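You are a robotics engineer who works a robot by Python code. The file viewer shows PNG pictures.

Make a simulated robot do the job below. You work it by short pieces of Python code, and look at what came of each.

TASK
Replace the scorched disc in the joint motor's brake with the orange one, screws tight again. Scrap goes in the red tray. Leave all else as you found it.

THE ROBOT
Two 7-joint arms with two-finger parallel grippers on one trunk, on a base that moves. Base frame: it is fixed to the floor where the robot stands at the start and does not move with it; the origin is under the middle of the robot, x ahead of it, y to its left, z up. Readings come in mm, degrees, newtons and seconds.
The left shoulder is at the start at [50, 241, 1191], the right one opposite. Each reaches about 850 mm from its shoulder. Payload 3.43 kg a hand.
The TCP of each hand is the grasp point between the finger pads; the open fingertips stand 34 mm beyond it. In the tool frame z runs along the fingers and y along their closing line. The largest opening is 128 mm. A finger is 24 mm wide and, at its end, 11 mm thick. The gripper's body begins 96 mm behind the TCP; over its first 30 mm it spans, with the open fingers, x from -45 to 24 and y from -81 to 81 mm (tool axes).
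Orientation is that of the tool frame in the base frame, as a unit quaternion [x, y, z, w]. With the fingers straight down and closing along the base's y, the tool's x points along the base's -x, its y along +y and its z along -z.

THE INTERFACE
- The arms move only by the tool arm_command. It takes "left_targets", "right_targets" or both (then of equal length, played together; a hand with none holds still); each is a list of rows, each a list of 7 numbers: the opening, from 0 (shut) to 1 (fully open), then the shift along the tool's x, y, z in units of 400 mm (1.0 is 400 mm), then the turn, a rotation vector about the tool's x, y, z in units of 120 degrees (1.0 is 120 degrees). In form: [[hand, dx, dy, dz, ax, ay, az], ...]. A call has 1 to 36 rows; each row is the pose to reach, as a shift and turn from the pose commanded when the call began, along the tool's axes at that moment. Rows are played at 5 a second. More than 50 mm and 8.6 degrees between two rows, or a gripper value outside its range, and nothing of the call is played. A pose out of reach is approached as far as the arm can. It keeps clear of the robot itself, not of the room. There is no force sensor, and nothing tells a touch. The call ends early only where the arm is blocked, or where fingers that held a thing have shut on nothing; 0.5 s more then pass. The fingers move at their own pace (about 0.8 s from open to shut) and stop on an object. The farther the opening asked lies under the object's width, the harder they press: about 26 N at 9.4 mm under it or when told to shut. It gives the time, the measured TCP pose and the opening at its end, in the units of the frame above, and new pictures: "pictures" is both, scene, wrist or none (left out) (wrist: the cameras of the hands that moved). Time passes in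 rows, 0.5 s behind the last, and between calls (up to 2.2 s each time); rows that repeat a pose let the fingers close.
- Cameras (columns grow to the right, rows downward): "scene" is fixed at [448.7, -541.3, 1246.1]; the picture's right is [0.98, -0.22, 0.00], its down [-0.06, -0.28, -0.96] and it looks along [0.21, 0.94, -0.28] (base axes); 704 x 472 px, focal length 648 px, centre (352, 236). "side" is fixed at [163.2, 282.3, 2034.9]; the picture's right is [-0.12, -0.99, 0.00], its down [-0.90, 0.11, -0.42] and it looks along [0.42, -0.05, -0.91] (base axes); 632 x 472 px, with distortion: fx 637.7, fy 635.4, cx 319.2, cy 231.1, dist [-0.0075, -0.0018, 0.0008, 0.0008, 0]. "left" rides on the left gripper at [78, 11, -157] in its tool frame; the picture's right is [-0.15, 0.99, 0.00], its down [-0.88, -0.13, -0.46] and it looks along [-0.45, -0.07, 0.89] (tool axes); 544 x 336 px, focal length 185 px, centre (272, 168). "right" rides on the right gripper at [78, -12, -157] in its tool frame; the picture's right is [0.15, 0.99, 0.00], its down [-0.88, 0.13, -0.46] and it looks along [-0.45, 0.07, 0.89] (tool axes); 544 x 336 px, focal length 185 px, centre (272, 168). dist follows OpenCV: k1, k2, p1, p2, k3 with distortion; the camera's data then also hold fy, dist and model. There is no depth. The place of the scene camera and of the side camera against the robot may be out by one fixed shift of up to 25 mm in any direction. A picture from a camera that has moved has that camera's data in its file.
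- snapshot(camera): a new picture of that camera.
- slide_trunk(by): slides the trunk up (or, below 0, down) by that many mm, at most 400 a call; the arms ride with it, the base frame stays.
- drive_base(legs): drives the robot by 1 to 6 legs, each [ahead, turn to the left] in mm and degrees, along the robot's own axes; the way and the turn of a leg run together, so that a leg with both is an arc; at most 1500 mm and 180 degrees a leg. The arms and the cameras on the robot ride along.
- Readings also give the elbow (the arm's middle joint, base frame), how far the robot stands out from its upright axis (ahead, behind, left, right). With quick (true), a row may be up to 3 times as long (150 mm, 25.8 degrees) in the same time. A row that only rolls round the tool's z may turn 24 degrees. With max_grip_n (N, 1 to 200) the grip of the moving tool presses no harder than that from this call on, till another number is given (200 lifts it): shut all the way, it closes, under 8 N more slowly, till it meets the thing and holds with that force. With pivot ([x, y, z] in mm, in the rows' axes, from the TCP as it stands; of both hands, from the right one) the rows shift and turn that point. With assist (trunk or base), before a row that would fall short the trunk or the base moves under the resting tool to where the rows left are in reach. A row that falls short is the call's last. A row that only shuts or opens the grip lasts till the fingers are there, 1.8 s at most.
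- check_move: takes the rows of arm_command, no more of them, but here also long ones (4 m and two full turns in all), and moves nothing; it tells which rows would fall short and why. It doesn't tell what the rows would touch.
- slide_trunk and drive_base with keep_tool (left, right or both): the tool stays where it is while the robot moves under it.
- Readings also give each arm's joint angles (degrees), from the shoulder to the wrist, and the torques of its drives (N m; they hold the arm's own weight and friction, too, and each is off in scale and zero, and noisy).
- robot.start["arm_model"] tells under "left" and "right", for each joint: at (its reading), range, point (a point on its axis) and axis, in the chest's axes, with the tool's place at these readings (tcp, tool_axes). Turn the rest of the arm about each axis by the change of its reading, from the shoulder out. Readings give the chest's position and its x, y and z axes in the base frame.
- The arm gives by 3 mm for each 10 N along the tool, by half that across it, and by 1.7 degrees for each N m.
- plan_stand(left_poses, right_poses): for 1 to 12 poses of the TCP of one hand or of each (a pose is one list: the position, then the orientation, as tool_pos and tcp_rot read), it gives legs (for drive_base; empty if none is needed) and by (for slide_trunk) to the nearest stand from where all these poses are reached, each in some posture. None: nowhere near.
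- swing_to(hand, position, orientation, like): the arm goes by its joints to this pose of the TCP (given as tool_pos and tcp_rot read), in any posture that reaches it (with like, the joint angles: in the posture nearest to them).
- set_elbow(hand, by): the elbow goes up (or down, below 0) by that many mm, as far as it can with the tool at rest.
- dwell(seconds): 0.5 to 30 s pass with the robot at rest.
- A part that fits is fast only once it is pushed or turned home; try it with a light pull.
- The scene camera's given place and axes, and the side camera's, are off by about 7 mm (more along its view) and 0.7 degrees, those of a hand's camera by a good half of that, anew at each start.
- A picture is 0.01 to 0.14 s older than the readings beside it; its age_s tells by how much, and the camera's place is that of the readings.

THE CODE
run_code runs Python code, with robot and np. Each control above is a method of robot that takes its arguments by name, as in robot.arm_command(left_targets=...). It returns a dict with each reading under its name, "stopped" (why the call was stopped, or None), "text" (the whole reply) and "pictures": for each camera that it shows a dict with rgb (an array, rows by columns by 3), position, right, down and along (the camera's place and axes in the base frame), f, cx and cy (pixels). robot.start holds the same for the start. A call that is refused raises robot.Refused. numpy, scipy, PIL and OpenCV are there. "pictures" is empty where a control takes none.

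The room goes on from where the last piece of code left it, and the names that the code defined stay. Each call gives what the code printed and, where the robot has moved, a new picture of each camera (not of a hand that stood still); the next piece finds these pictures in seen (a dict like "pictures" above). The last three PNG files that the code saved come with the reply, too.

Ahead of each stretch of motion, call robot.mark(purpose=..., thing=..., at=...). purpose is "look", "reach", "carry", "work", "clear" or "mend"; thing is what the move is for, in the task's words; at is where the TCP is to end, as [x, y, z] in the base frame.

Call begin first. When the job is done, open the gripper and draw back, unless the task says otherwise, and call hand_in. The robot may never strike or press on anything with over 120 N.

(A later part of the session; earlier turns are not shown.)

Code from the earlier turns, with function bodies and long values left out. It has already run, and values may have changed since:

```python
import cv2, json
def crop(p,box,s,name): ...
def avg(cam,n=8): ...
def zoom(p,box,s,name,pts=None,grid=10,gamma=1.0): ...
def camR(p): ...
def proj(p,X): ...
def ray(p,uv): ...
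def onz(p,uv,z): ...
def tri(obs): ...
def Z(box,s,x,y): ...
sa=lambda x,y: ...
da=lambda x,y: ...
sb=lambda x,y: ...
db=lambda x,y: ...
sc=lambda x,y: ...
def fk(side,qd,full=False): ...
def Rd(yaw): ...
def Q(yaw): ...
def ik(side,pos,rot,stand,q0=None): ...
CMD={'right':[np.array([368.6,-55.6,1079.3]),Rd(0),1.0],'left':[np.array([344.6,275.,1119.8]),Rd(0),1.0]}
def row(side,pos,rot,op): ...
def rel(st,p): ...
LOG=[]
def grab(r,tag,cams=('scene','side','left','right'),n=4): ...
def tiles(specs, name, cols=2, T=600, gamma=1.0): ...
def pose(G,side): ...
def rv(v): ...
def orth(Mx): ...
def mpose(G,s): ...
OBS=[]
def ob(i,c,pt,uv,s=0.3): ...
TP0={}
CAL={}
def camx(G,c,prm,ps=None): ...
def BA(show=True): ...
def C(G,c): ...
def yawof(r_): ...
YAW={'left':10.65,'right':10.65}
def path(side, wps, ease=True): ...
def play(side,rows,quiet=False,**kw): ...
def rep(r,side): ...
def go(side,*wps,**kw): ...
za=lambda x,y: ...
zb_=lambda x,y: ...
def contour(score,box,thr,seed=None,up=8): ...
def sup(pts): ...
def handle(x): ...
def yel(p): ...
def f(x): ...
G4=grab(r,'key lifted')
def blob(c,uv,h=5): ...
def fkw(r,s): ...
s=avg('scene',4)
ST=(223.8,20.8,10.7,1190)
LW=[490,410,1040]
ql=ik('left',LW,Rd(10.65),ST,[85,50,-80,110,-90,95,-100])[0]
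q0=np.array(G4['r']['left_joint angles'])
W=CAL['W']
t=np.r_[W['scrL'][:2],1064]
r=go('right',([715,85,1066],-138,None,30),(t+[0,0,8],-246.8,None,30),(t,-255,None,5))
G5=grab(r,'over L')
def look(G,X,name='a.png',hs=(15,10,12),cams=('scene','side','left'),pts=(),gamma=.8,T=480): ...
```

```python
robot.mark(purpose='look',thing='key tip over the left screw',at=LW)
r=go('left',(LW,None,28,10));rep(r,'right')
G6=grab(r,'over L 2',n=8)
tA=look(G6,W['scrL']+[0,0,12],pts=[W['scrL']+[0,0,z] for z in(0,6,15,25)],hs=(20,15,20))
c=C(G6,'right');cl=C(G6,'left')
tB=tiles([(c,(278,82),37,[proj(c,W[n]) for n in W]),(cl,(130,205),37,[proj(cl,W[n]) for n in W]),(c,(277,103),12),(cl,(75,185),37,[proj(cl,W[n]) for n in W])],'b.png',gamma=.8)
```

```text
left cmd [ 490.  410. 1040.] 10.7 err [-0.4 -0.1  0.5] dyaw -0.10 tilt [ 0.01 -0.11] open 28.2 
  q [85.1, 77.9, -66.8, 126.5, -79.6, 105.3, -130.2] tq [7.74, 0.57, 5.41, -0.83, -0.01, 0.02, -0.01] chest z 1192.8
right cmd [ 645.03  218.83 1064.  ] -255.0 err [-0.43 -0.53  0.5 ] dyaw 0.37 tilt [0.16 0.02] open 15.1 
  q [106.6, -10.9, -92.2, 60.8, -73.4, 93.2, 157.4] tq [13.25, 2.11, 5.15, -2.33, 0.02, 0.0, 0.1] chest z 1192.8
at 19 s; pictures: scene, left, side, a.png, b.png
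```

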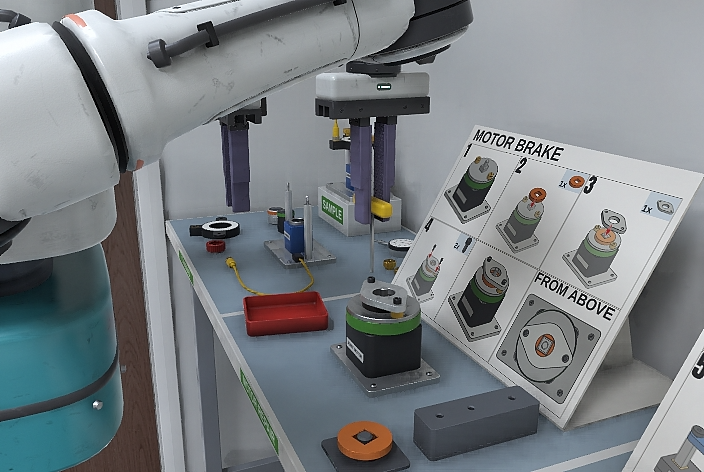

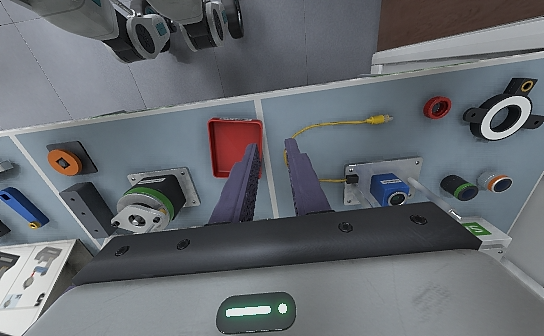

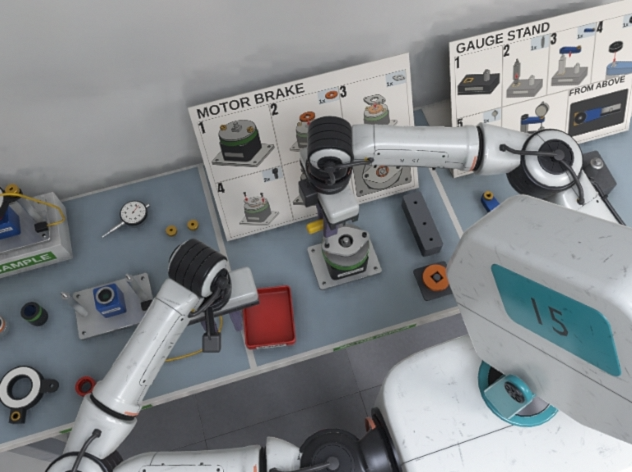

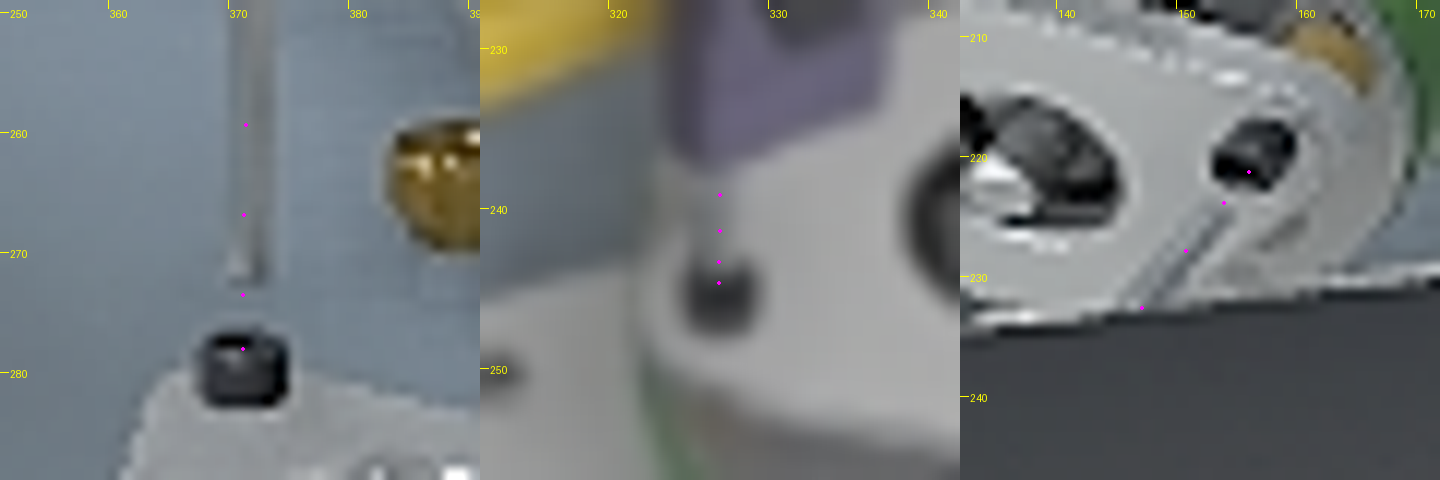

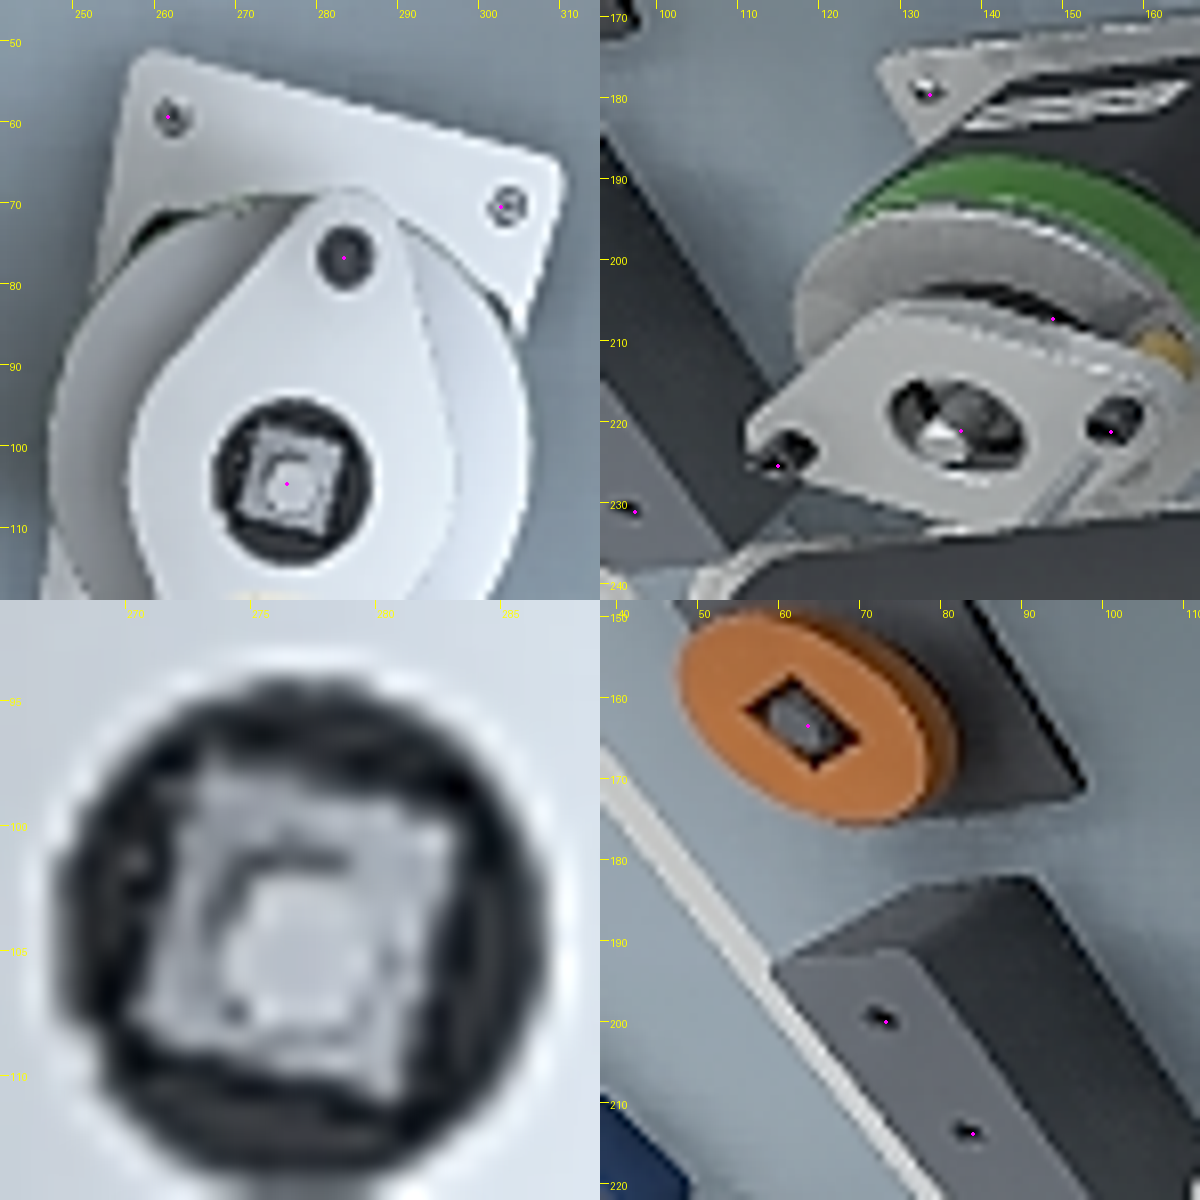

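```python
TP0[('right','tip')]=[0,0,101]
ob(4,'scene',('right','tip'),(516.55,382.0),.3);ob(4,'side',('right','tip'),(416.7,197.2),.6)
ob(6,'scene',('right','tip'),tA(246,277),.25);ob(6,'side',('right','tip'),tA(711,256),.35);ob(6,'left',('right','tip'),tA(1218,212),.5)
for n,uv in dict(bBR=(172,118),bFR=(508,206),scrR=(345,256),plate=(293,481)).items(): ob(6,'right',n,tB(*uv))
for n,uv in dict(bFR=(927,89),scrL=(1108,428),scrR=(777,461),plate=(957,424),disc=(803,723),h1=(882,1018),h2=(968,1131)).items(): ob(6,'left',n,tB(*uv))
OBS[:]=[o for o in OBS if not(o[0]==2 and o[1]=='right' and o[2]==('right',-1,1))]
BA();W=CAL['W']
for kk,(p,r_) in CAL['poses'].items():
    if kk[0]>1: print(kk,p-LOG[kk[0]]['cmd'][kk[1]][0],yawof(r_),r_[:2,2]*57.3)
p,r_=CAL['poses'][(6,'right')];print(p+r_@CAL['T'][('right','tip')]-W['scrL'])
```

```text
scene [ 2.53 12.53  1.18  0.62 -0.22  0.06]
side [ 1.24  5.1   9.82 -0.3   0.24 -0.01]
left [-3.41 -0.68  3.72 -0.16  0.08  0.15]
right [-1.21  1.48 -4.24  0.21  0.01 -0.51]
fin [11.79 34.02  0.97]
bBL [678.42 242.08 858.74]
bBR [696.78 135.65 858.73]
bFL [605.37 228.77 858.75]
bFR [624.19 122.64 858.74]
bd1 [ 869.53  440.17 1115.75]
disc [585.68   7.93 871.45]
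h1 [662.08   6.26 885.59]
h2 [698.3   12.87 885.6 ]
hk [748.24  21.98 885.57]
nut1 [765.48 482.58 862.05]
plate [651.11 181.58 949.86]
scrL [644.69 218.48 955.59]
scrR [657.6  145.62 955.55]
('right', 'tip') [ -0.15  -0.19 101.15]
rms 0.4638114975419011
(2, 'right') [-0.72 -0.88 -0.23] -79.33791231904219 [-0.19  0.16]
(3, 'right') [-0.24  0.03  0.51] -79.15326563359525 [-0.18  0.05]
(4, 'right') [ 2.84 -2.1   0.85] -79.24169203649316 [-0.2   0.22]
(6, 'left') [ 0.32 -0.01  0.46] 10.641527145598726 [ 0.05 -0.11]
(6, 'right') [-0.49 -0.12  0.82] 105.29059244378082 [0.14 0.09]
[0.25 0.57 8.08]
at 19 s; pictures: none, as the robot has not moved
```

```python
SL=np.array([644.65,218.15,1056.0])  # commanded TCP with the tip level with the screw's top
robot.mark(purpose='work',thing='hex key into the left screw',at=(SL-[0,0,2.5]).tolist())
r=go('right',(SL+[0,0,3],None,None,2.6),(SL-[0,0,2.5],None,None,1.5))
G=grab(r,'in L?')
def shift(a,b,box):
    # image shift of a patch from picture a to picture b
    A=a['rgb'].astype(np.float32);B=b['rgb'].astype(np.float32);m=14
    T=A[box[1]:box[3],box[0]:box[2]];S=B[box[1]-m:box[3]+m,box[0]-m:box[2]+m];up=10
    f=lambda x:cv2.resize(cv2.GaussianBlur(x,(0,0),.6),None,fx=up,fy=up,interpolation=cv2.INTER_CUBIC)
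    res=cv2.matchTemplate(f(S),f(T)[20:-20,20:-20],cv2.TM_SQDIFF);j=np.unravel_index(res.argmin(),res.shape)
    return np.array([j[1]-20,j[0]-20])/up-m
print(shift(G6['scene'],G['scene'],(352,205,392,230)),mpose(G,'right')[0]-CMD['right'][0])
c=C(G,'scene');print(proj(c,[645,218,1040-10.5])-proj(c,[645,218,1040]))
tA=look(G,W['scrL']+[0,0,8],pts=[W['scrL']+[0,0,z] for z in(0,6,15)],hs=(15,12,15))
```

```text
right cmd [ 644.65  218.15 1053.5 ] -255.0 err [1.35 0.55 1.2 ] dyaw 0.21 tilt [ 0. -0.] open 15.1 
  q [105.5, -10.9, -92.9, 61.0, -73.7, 92.4, 157.4] tq [12.5, 1.72, 4.49, -2.66, -0.47, -0.44, 0.03] chest z 1192.8
[0.1 8.4] [0.74 0.44 0.78]
[-0.1   8.21]
at 20 s; pictures: scene, right, side, a.png
```

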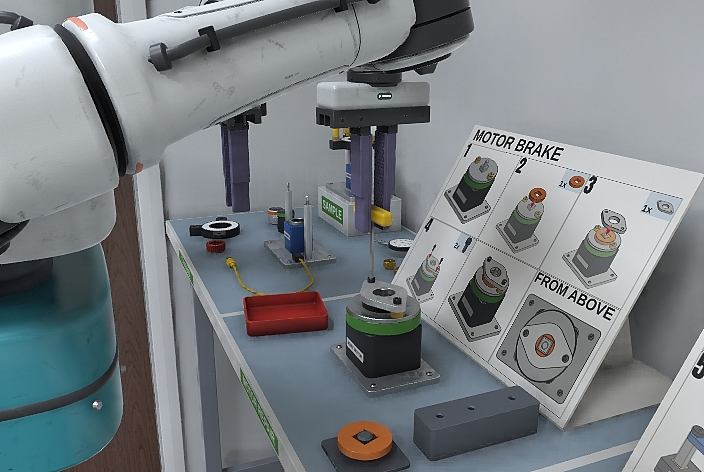

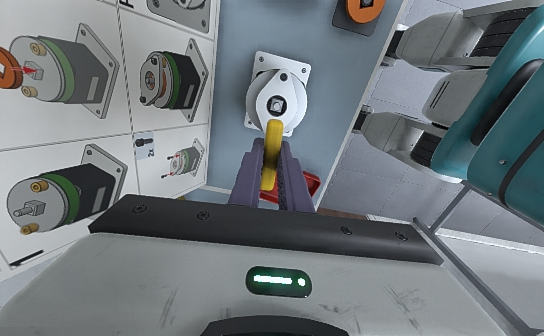

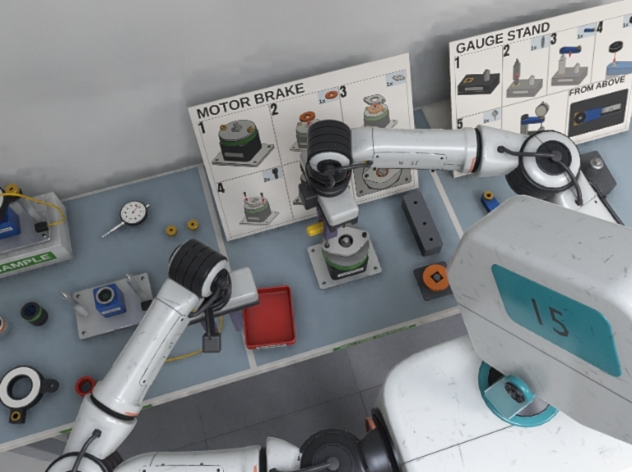

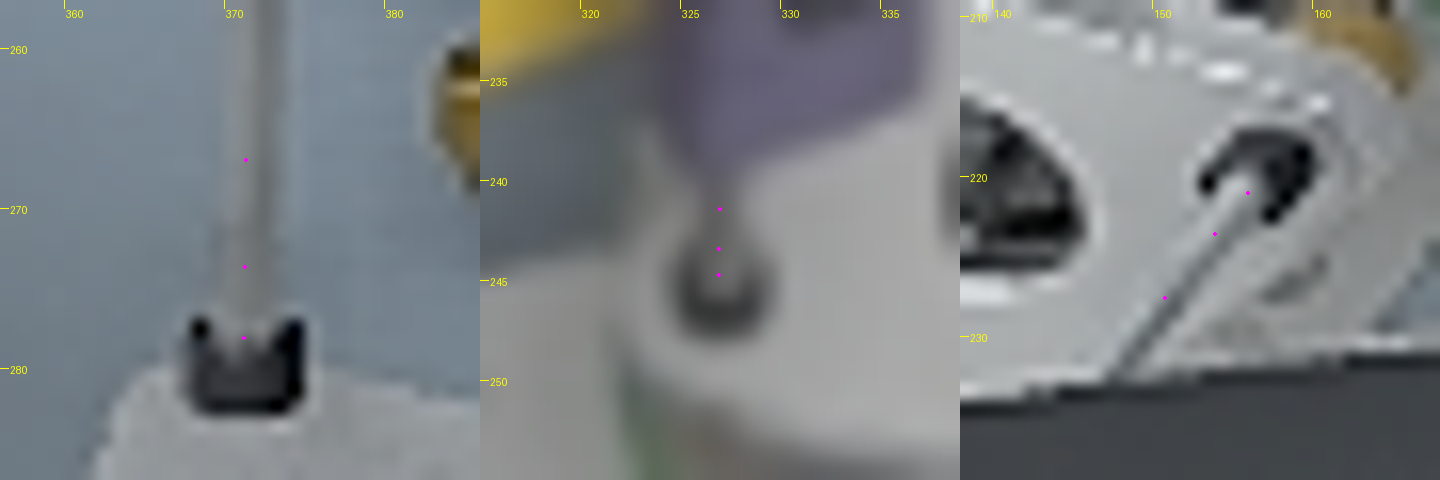

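```python
robot.mark(purpose='work',thing='loosen the left screw',at=(SL-[0,0,5]).tolist())
r=go('right',(SL-[0,0,5],None,None,1.3),(SL-[0,0,5],-215,None,5,6))
G=grab(r,'L break')
print(mpose(G,'right')[0]-CMD['right'][0])
tA=look(G,W['scrL']+[0,0,8],pts=[W['scrL']+[0,0,z] for z in(0,6,15)],hs=(15,12,15))
print(shift(G6['right'],G['right'],(262,130,284,195)))
```

```text
right cmd [ 644.65  218.15 1051.  ] -215.0 err [1.25 0.55 3.7 ] dyaw -0.02 tilt [0.14 0.07] open 15.1 
  q [104.2, -10.7, -90.8, 61.4, -76.2, 93.5, 118.3] tq [10.58, 1.3, 3.64, -1.92, -0.09, -0.16, 0.1] chest z 1192.9
[0.59 0.88 3.91]
[ 0.3 -1.2]
at 22 s; pictures: scene, right, side, a.png
```

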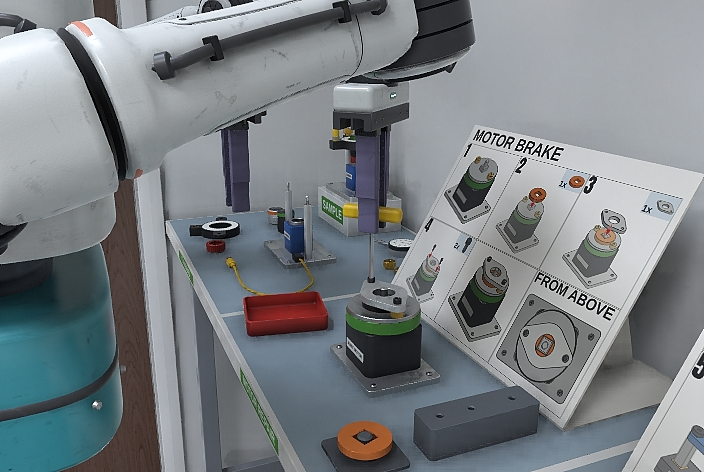

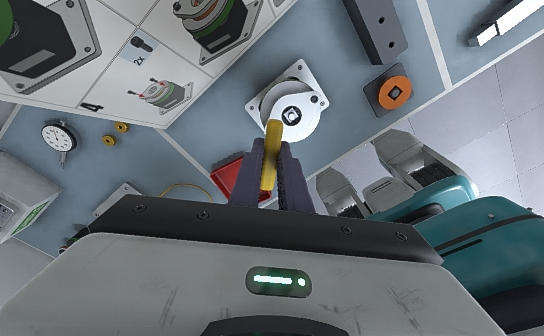

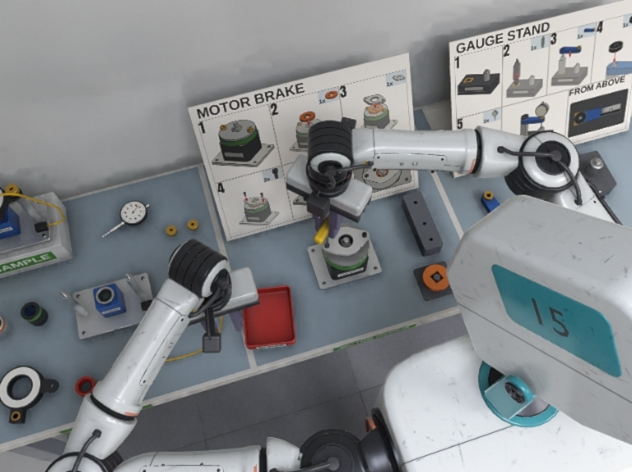

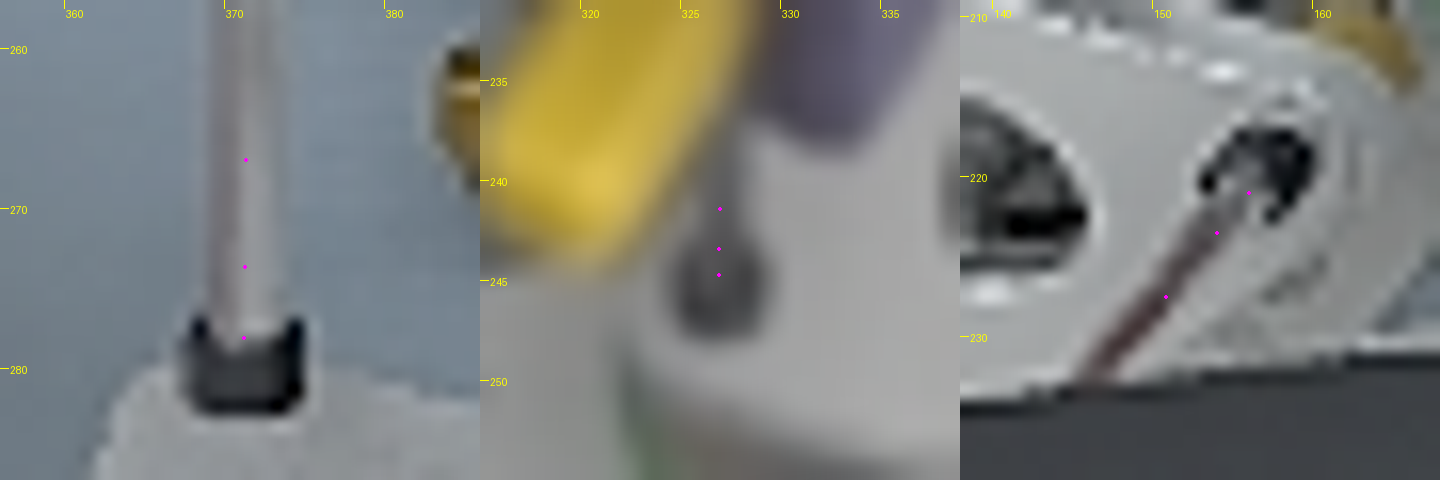

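```python
tiles([(g['right'],(272,155),45) for g in (G4,G6,LOG[-2],LOG[-1])],'a.png')
zoom(G['scene'],(340,195,420,310),10,'b.png',pts=[proj(C(G,'scene'),W['scrL']+[0,0,z]) for z in range(0,100,10)])
def keyin(G):
    c=G['right'];sc_=yel(c);a=cv2.resize(sc_[110:198,255:290].astype(np.float32),None,fx=8,fy=8,interpolation=cv2.INTER_CUBIC)
    top=a[:250];bot=a[500:]
    t=np.where(top.max(1)>top.max()*.42)[0].min()/8+110;b=np.where(bot.max(1)>bot.max()*.42)[0].max()/8+110+62.5
    return t,b
print([keyin(g) for g in LOG[3:]])
```

```text
[(np.float64(120.125), np.float64(190.0)), (np.float64(119.75), np.float64(190.0)), (np.float64(119.625), np.float64(191.0)), (np.float64(119.625), np.float64(190.875)), (np.float64(119.75), np.float64(191.125)), (np.float64(119.75), np.float64(191.5))]
at 22 s; pictures: a.png, b.png
```

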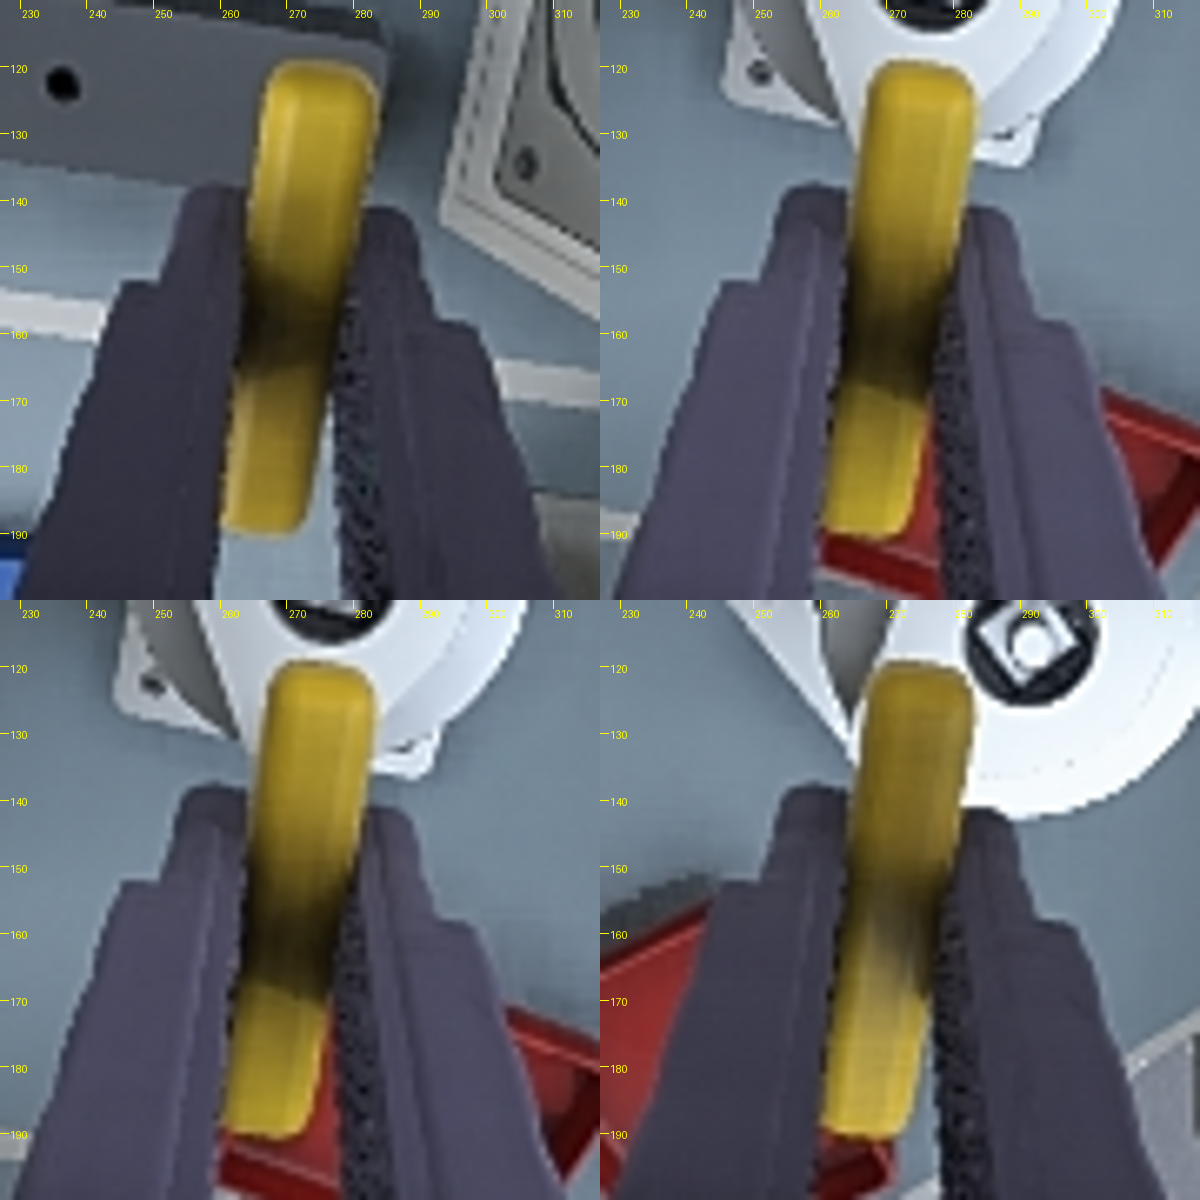

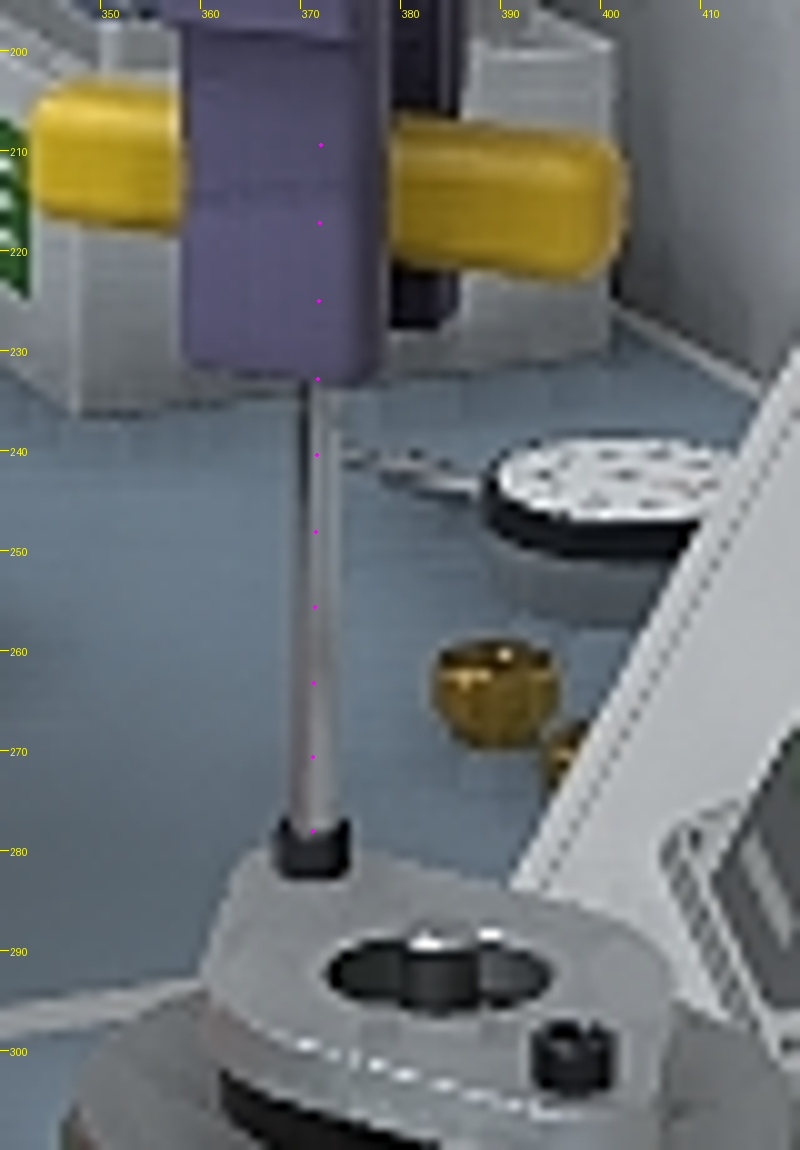

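```python
robot.mark(purpose='work',thing='loosen the left screw',at=(SL-[0,0,3.5]).tolist())
r=go('right',(SL-[0,0,3.5],-207,None,2),(SL-[0,0,3.5],65,None,5,20))
G=grab(r,'L stroke1')
print(mpose(G,'right')[0]-CMD['right'][0])
tA=look(G,W['scrL']+[0,0,8],pts=[W['scrL']+[0,0,z] for z in(0,6,15)],hs=(15,12,15))
```

```text
right cmd [ 644.65  218.15 1052.5 ] 65.0 err [-0.15  0.55  1.8 ] dyaw 0.09 tilt [-0.03  0.25] open 15.1 
  q [98.6, -10.9, -82.3, 61.6, -85.3, 99.1, -161.0] tq [11.0, 0.51, 4.01, -0.93, -0.05, -0.13, 0.07] chest z 1192.8
[-0.18  1.06  2.12]
at 26 s; pictures: scene, right, side, a.png
```

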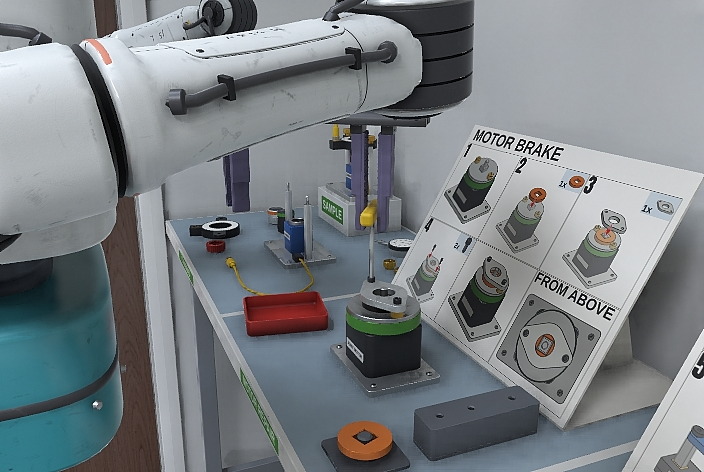

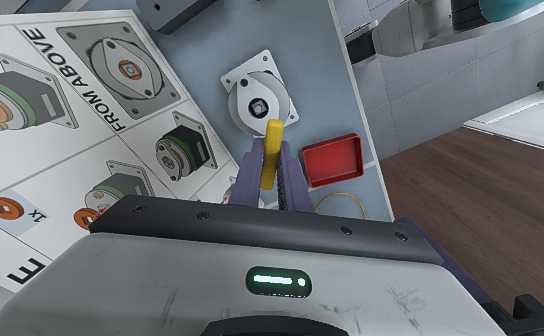

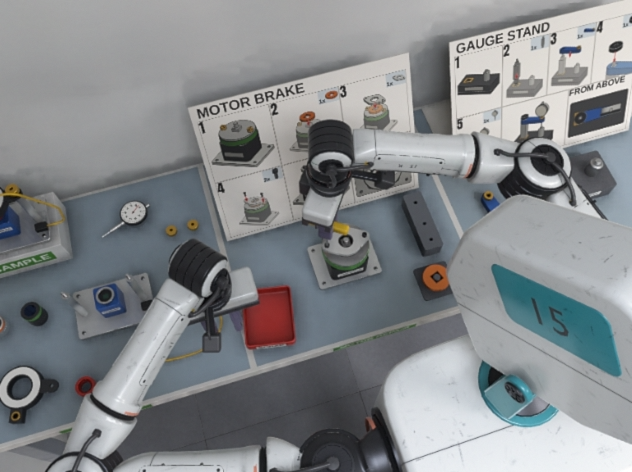

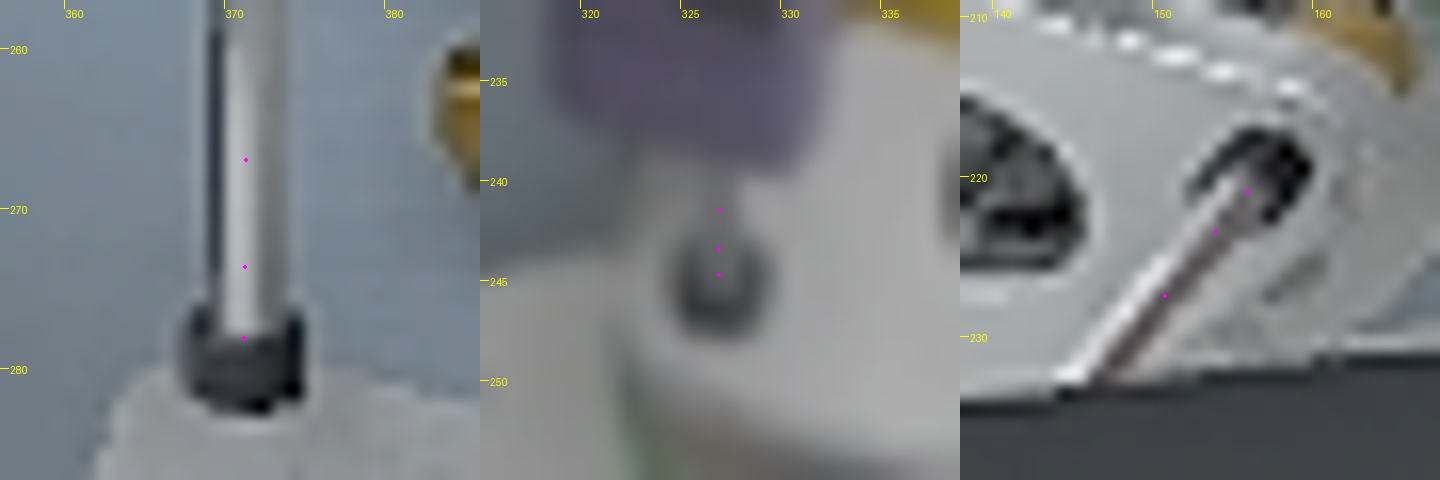

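```python
robot.mark(purpose='work',thing='wind the hex key back over the left screw',at=(SL+[0,0,4]).tolist())
r=go('right',(SL+[0,0,4],62,None,3),(SL+[0,0,4],-240,None,5,23.5))
G=grab(r,'L back1')
print(mpose(G,'right')[0]-CMD['right'][0])
tA=look(G,W['scrL']+[0,0,4],pts=[W['scrL']+[0,0,z] for z in(0,6,15)],hs=(12,12,12))
tB=look(G6,W['scrL']+[0,0,4],name='b.png',pts=[W['scrL']+[0,0,z] for z in(0,6,15)],hs=(12,12,12))
```

```text
right cmd [ 644.65  218.15 1060.  ] -240.0 err [ 0.85  1.15 -0.9 ] dyaw 0.51 tilt [-0.1   0.06] open 15.1 
  q [106.7, -10.9, -93.1, 60.6, -72.5, 92.6, 141.8] tq [12.71, 1.48, 5.11, -2.37, 0.04, 0.04, 0.04] chest z 1190.0
[ 0.08  1.38 -0.48]
at 29 s; pictures: scene, right, side, a.png, b.png
```

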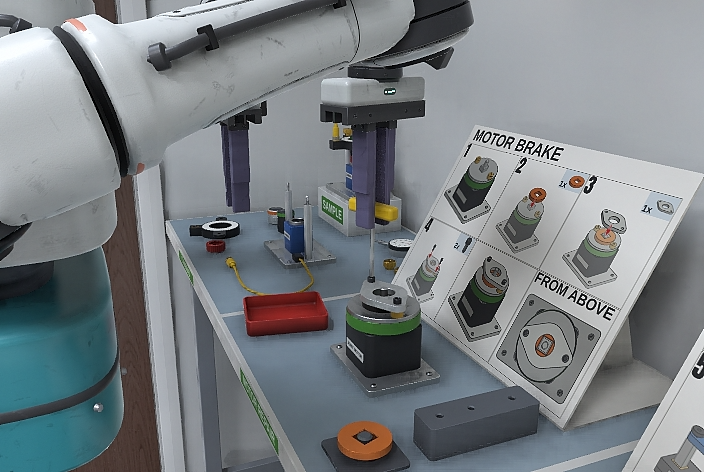

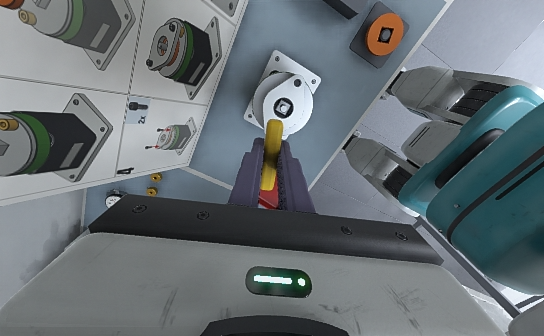

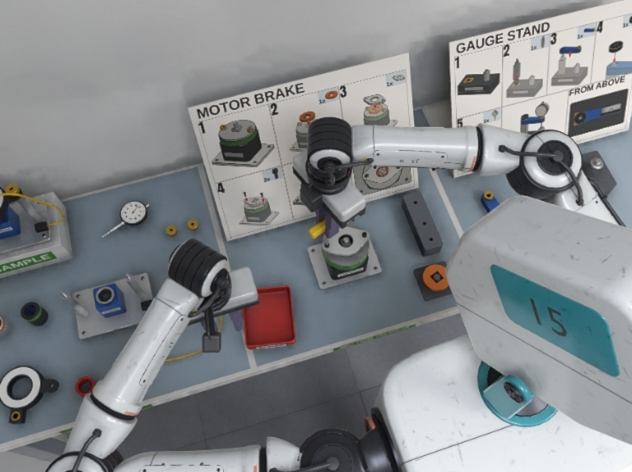

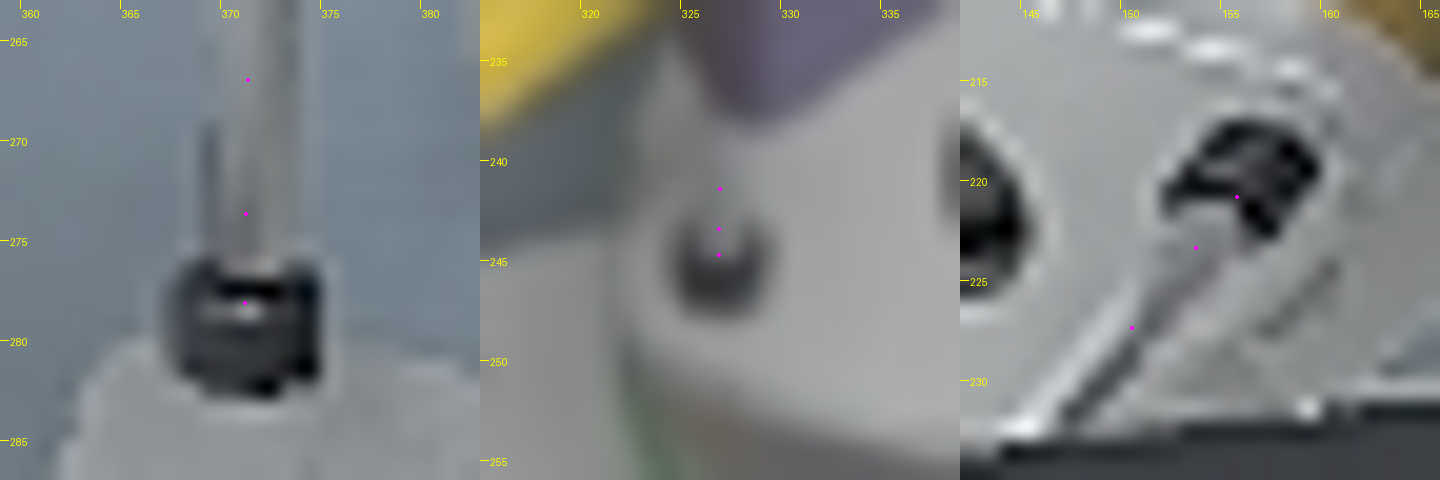

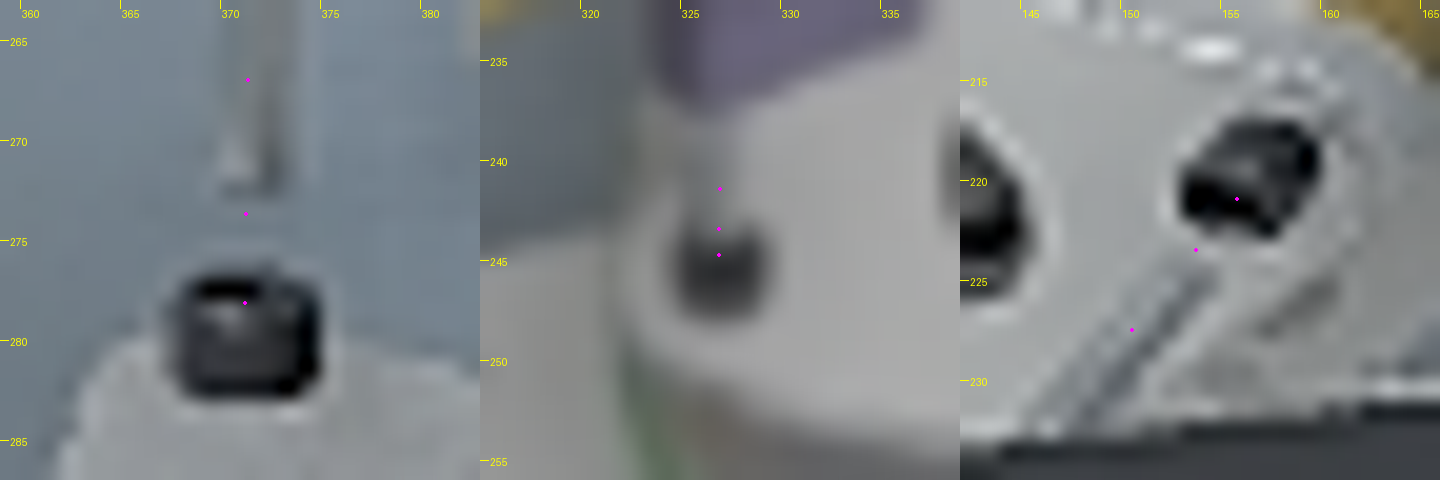

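```python
SL[0]-=0.25
def stroke(S,rise,y1=65,y0=-240,back=True):
    d=S+[0,0,rise-3.4];u=S+[0,0,rise+4.6];y=YAW['right']
    w=[(S+[0,0,rise],None,None,2.5),(d,y+5,None,1.8),(d,y+20,None,5,16),(d,y1,None,5,23.8)]
    if back: w+=[(u,y1-3,None,3),(u,y0,None,5,23.5)]
    return go('right',*w)
def strip(gs,X,name='a.png',cams=('scene','left'),h=9,T=300):
    sp=[]
    for cn in cams:
        for g in gs:
            c=C(g,cn);c0=C(gs[0],cn);sp.append((c,proj(c0,X+[0,0,1]),h,[proj(c0,X+[0,0,z]) for z in(0,2,4,6)]))
    return tiles(sp,name,cols=len(gs),T=T,gamma=.75)
robot.mark(purpose='work',thing='unscrew the left screw',at=(SL+[0,0,5]).tolist())
GL=[G6,G]
r=stroke(SL,0.7);G=grab(r,'L back2');GL.append(G)
strip(GL,W['scrL'])
```

```text
right cmd [ 644.4   218.15 1061.3 ] -240.0 err [-0.3   0.75 -1.1 ] dyaw 0.25 tilt [-0.14  0.21] open 15.1 
  q [107.0, -10.6, -93.3, 61.2, -72.1, 92.3, 142.3] tq [13.56, 1.83, 5.16, -1.72, -0.04, -0.11, 0.16] chest z 1189.9
at 37 s; pictures: scene, side, a.png
```

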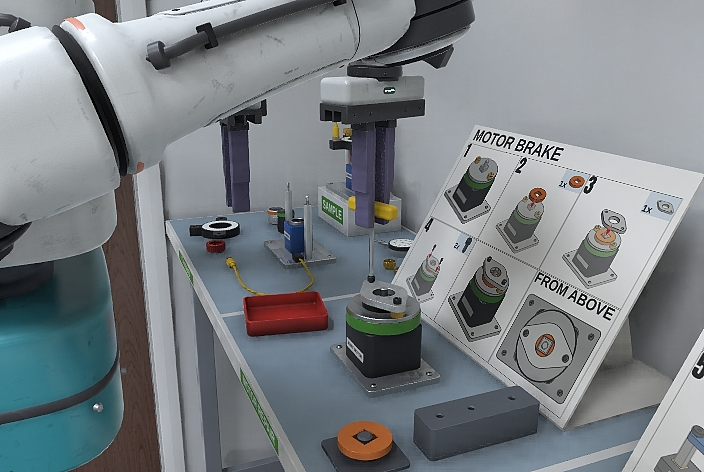

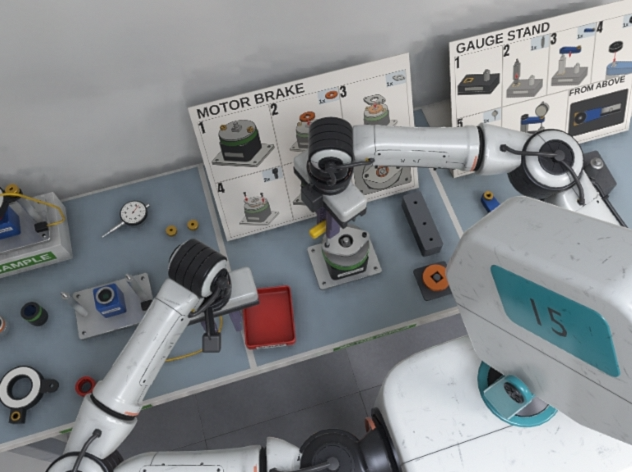

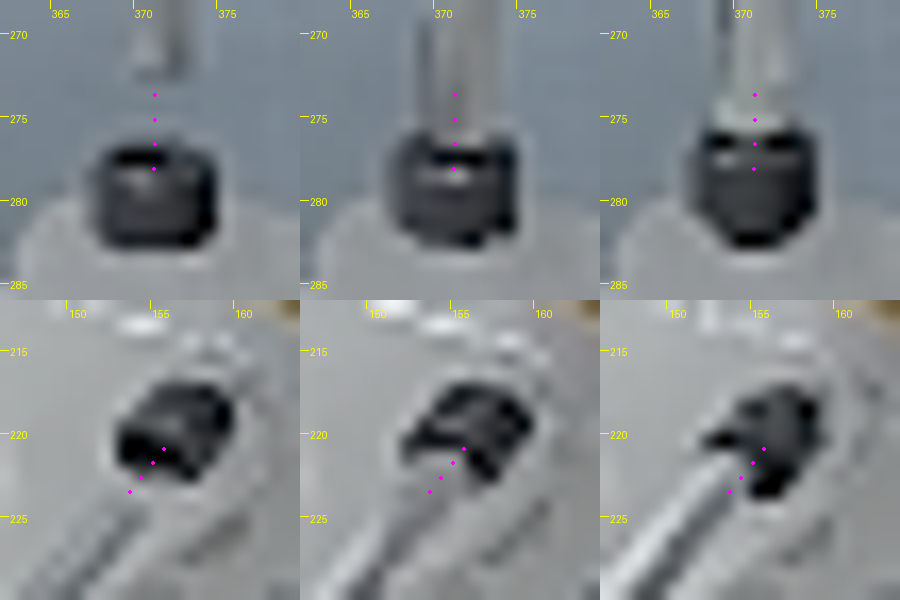

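```python
def stroke(S,rise,y1=65,y0=-240,back=True):
    d=S+[0,0,rise-3.0];u=S+[0,0,rise+6.5];y=YAW['right']
    w=[(S+[0,0,rise+.5],None,None,3),(d,y+5,None,1.8),(d,y+20,None,5,16),(d,y1,None,5,23.8)]
    if back: w+=[(u,y1-3,None,3.3),(u,y0,None,5,23.5)]
    return go('right',*w)
r=stroke(SL,1.4);G=grab(r,'L back3');GL.append(G)
strip(GL,W['scrL'])
```

```text
right cmd [ 644.4   218.15 1063.9 ] -240.0 err [ 0.3   0.05 -0.5 ] dyaw 0.41 tilt [-0.26  0.01] open 15.1 
  q [108.1, -11.0, -94.4, 60.4, -70.5, 92.0, 141.4] tq [12.9, 1.68, 5.46, -2.36, 0.04, 0.15, 0.09] chest z 1189.9
at 44 s; pictures: scene, right, side, a.png
```

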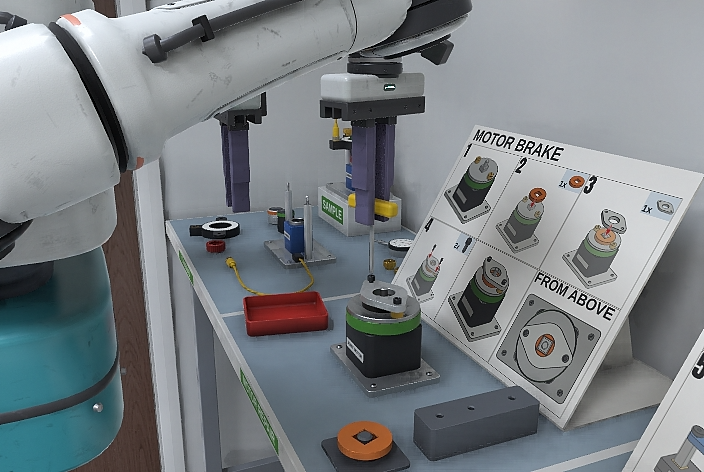

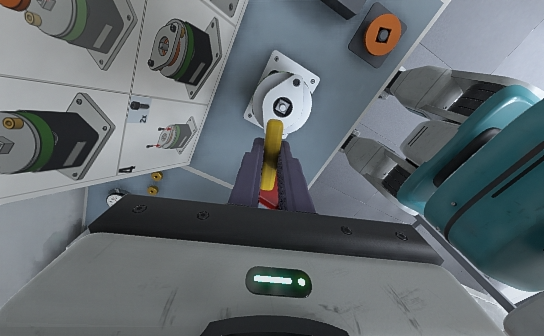

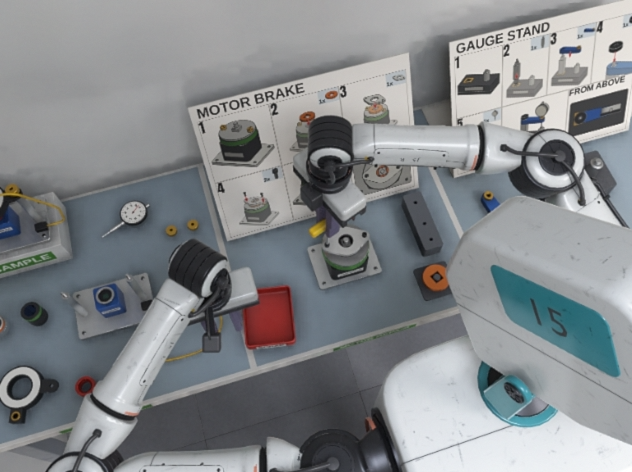

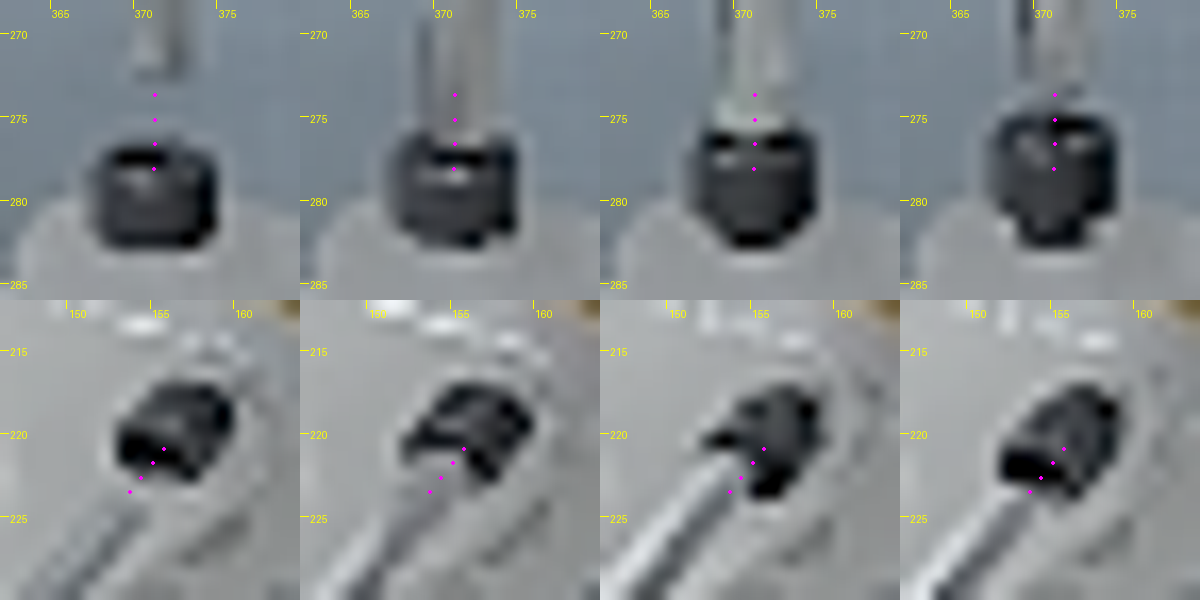

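```python
r=stroke(SL,2.1);G=grab(r,'L back4');GL.append(G)
strip([GL[0]]+GL[-3:],W['scrL'])
```

```text
right cmd [ 644.4   218.15 1064.6 ] -240.0 err [ 0.5  -0.05 -0.9 ] dyaw 0.41 tilt [0.06 0.1 ] open 15.1 
  q [108.7, -11.0, -95.2, 60.7, -69.8, 91.4, 141.4] tq [13.55, 2.73, 4.98, -2.33, -0.02, -0.13, 0.12] chest z 1189.9
at 51 s; pictures: scene, side, a.png
```

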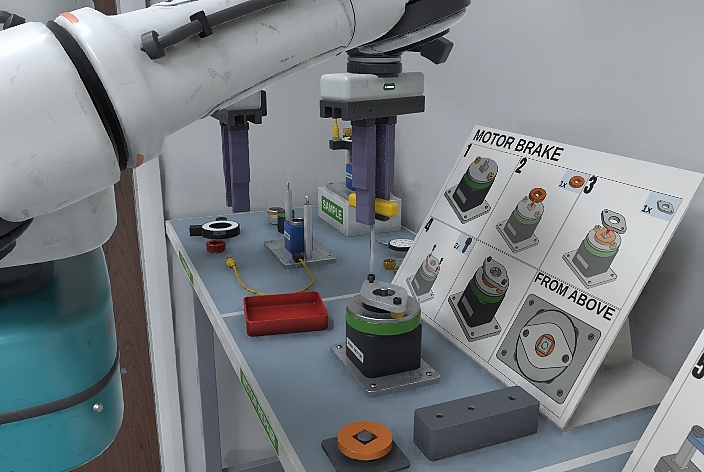

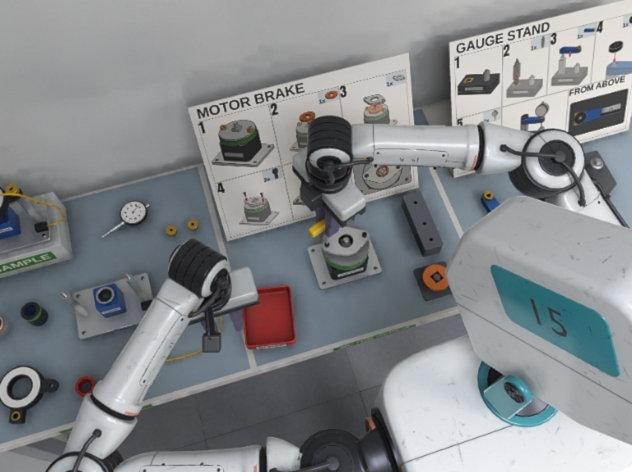

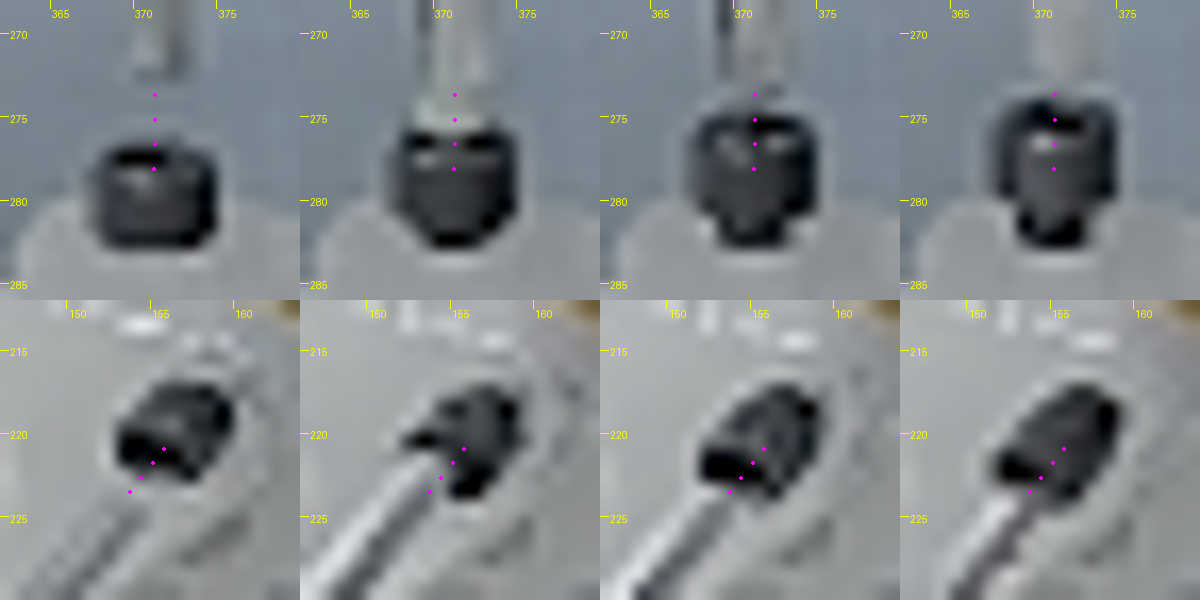

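```python
r=stroke(SL,3.3);G=grab(r,'L back5');GL.append(G)
strip([GL[0]]+GL[-3:],W['scrL'])
```

```text
right cmd [ 644.4   218.15 1065.8 ] -240.0 err [ 0.4   1.55 -0.5 ] dyaw 0.25 tilt [ 0.26 -0.01] open 15.1 
  q [109.2, -11.3, -95.6, 60.4, -69.2, 91.3, 141.4] tq [13.17, 2.37, 5.31, -3.01, 0.08, 0.05, 0.08] chest z 1189.9
at 58 s; pictures: scene, side, a.png
```

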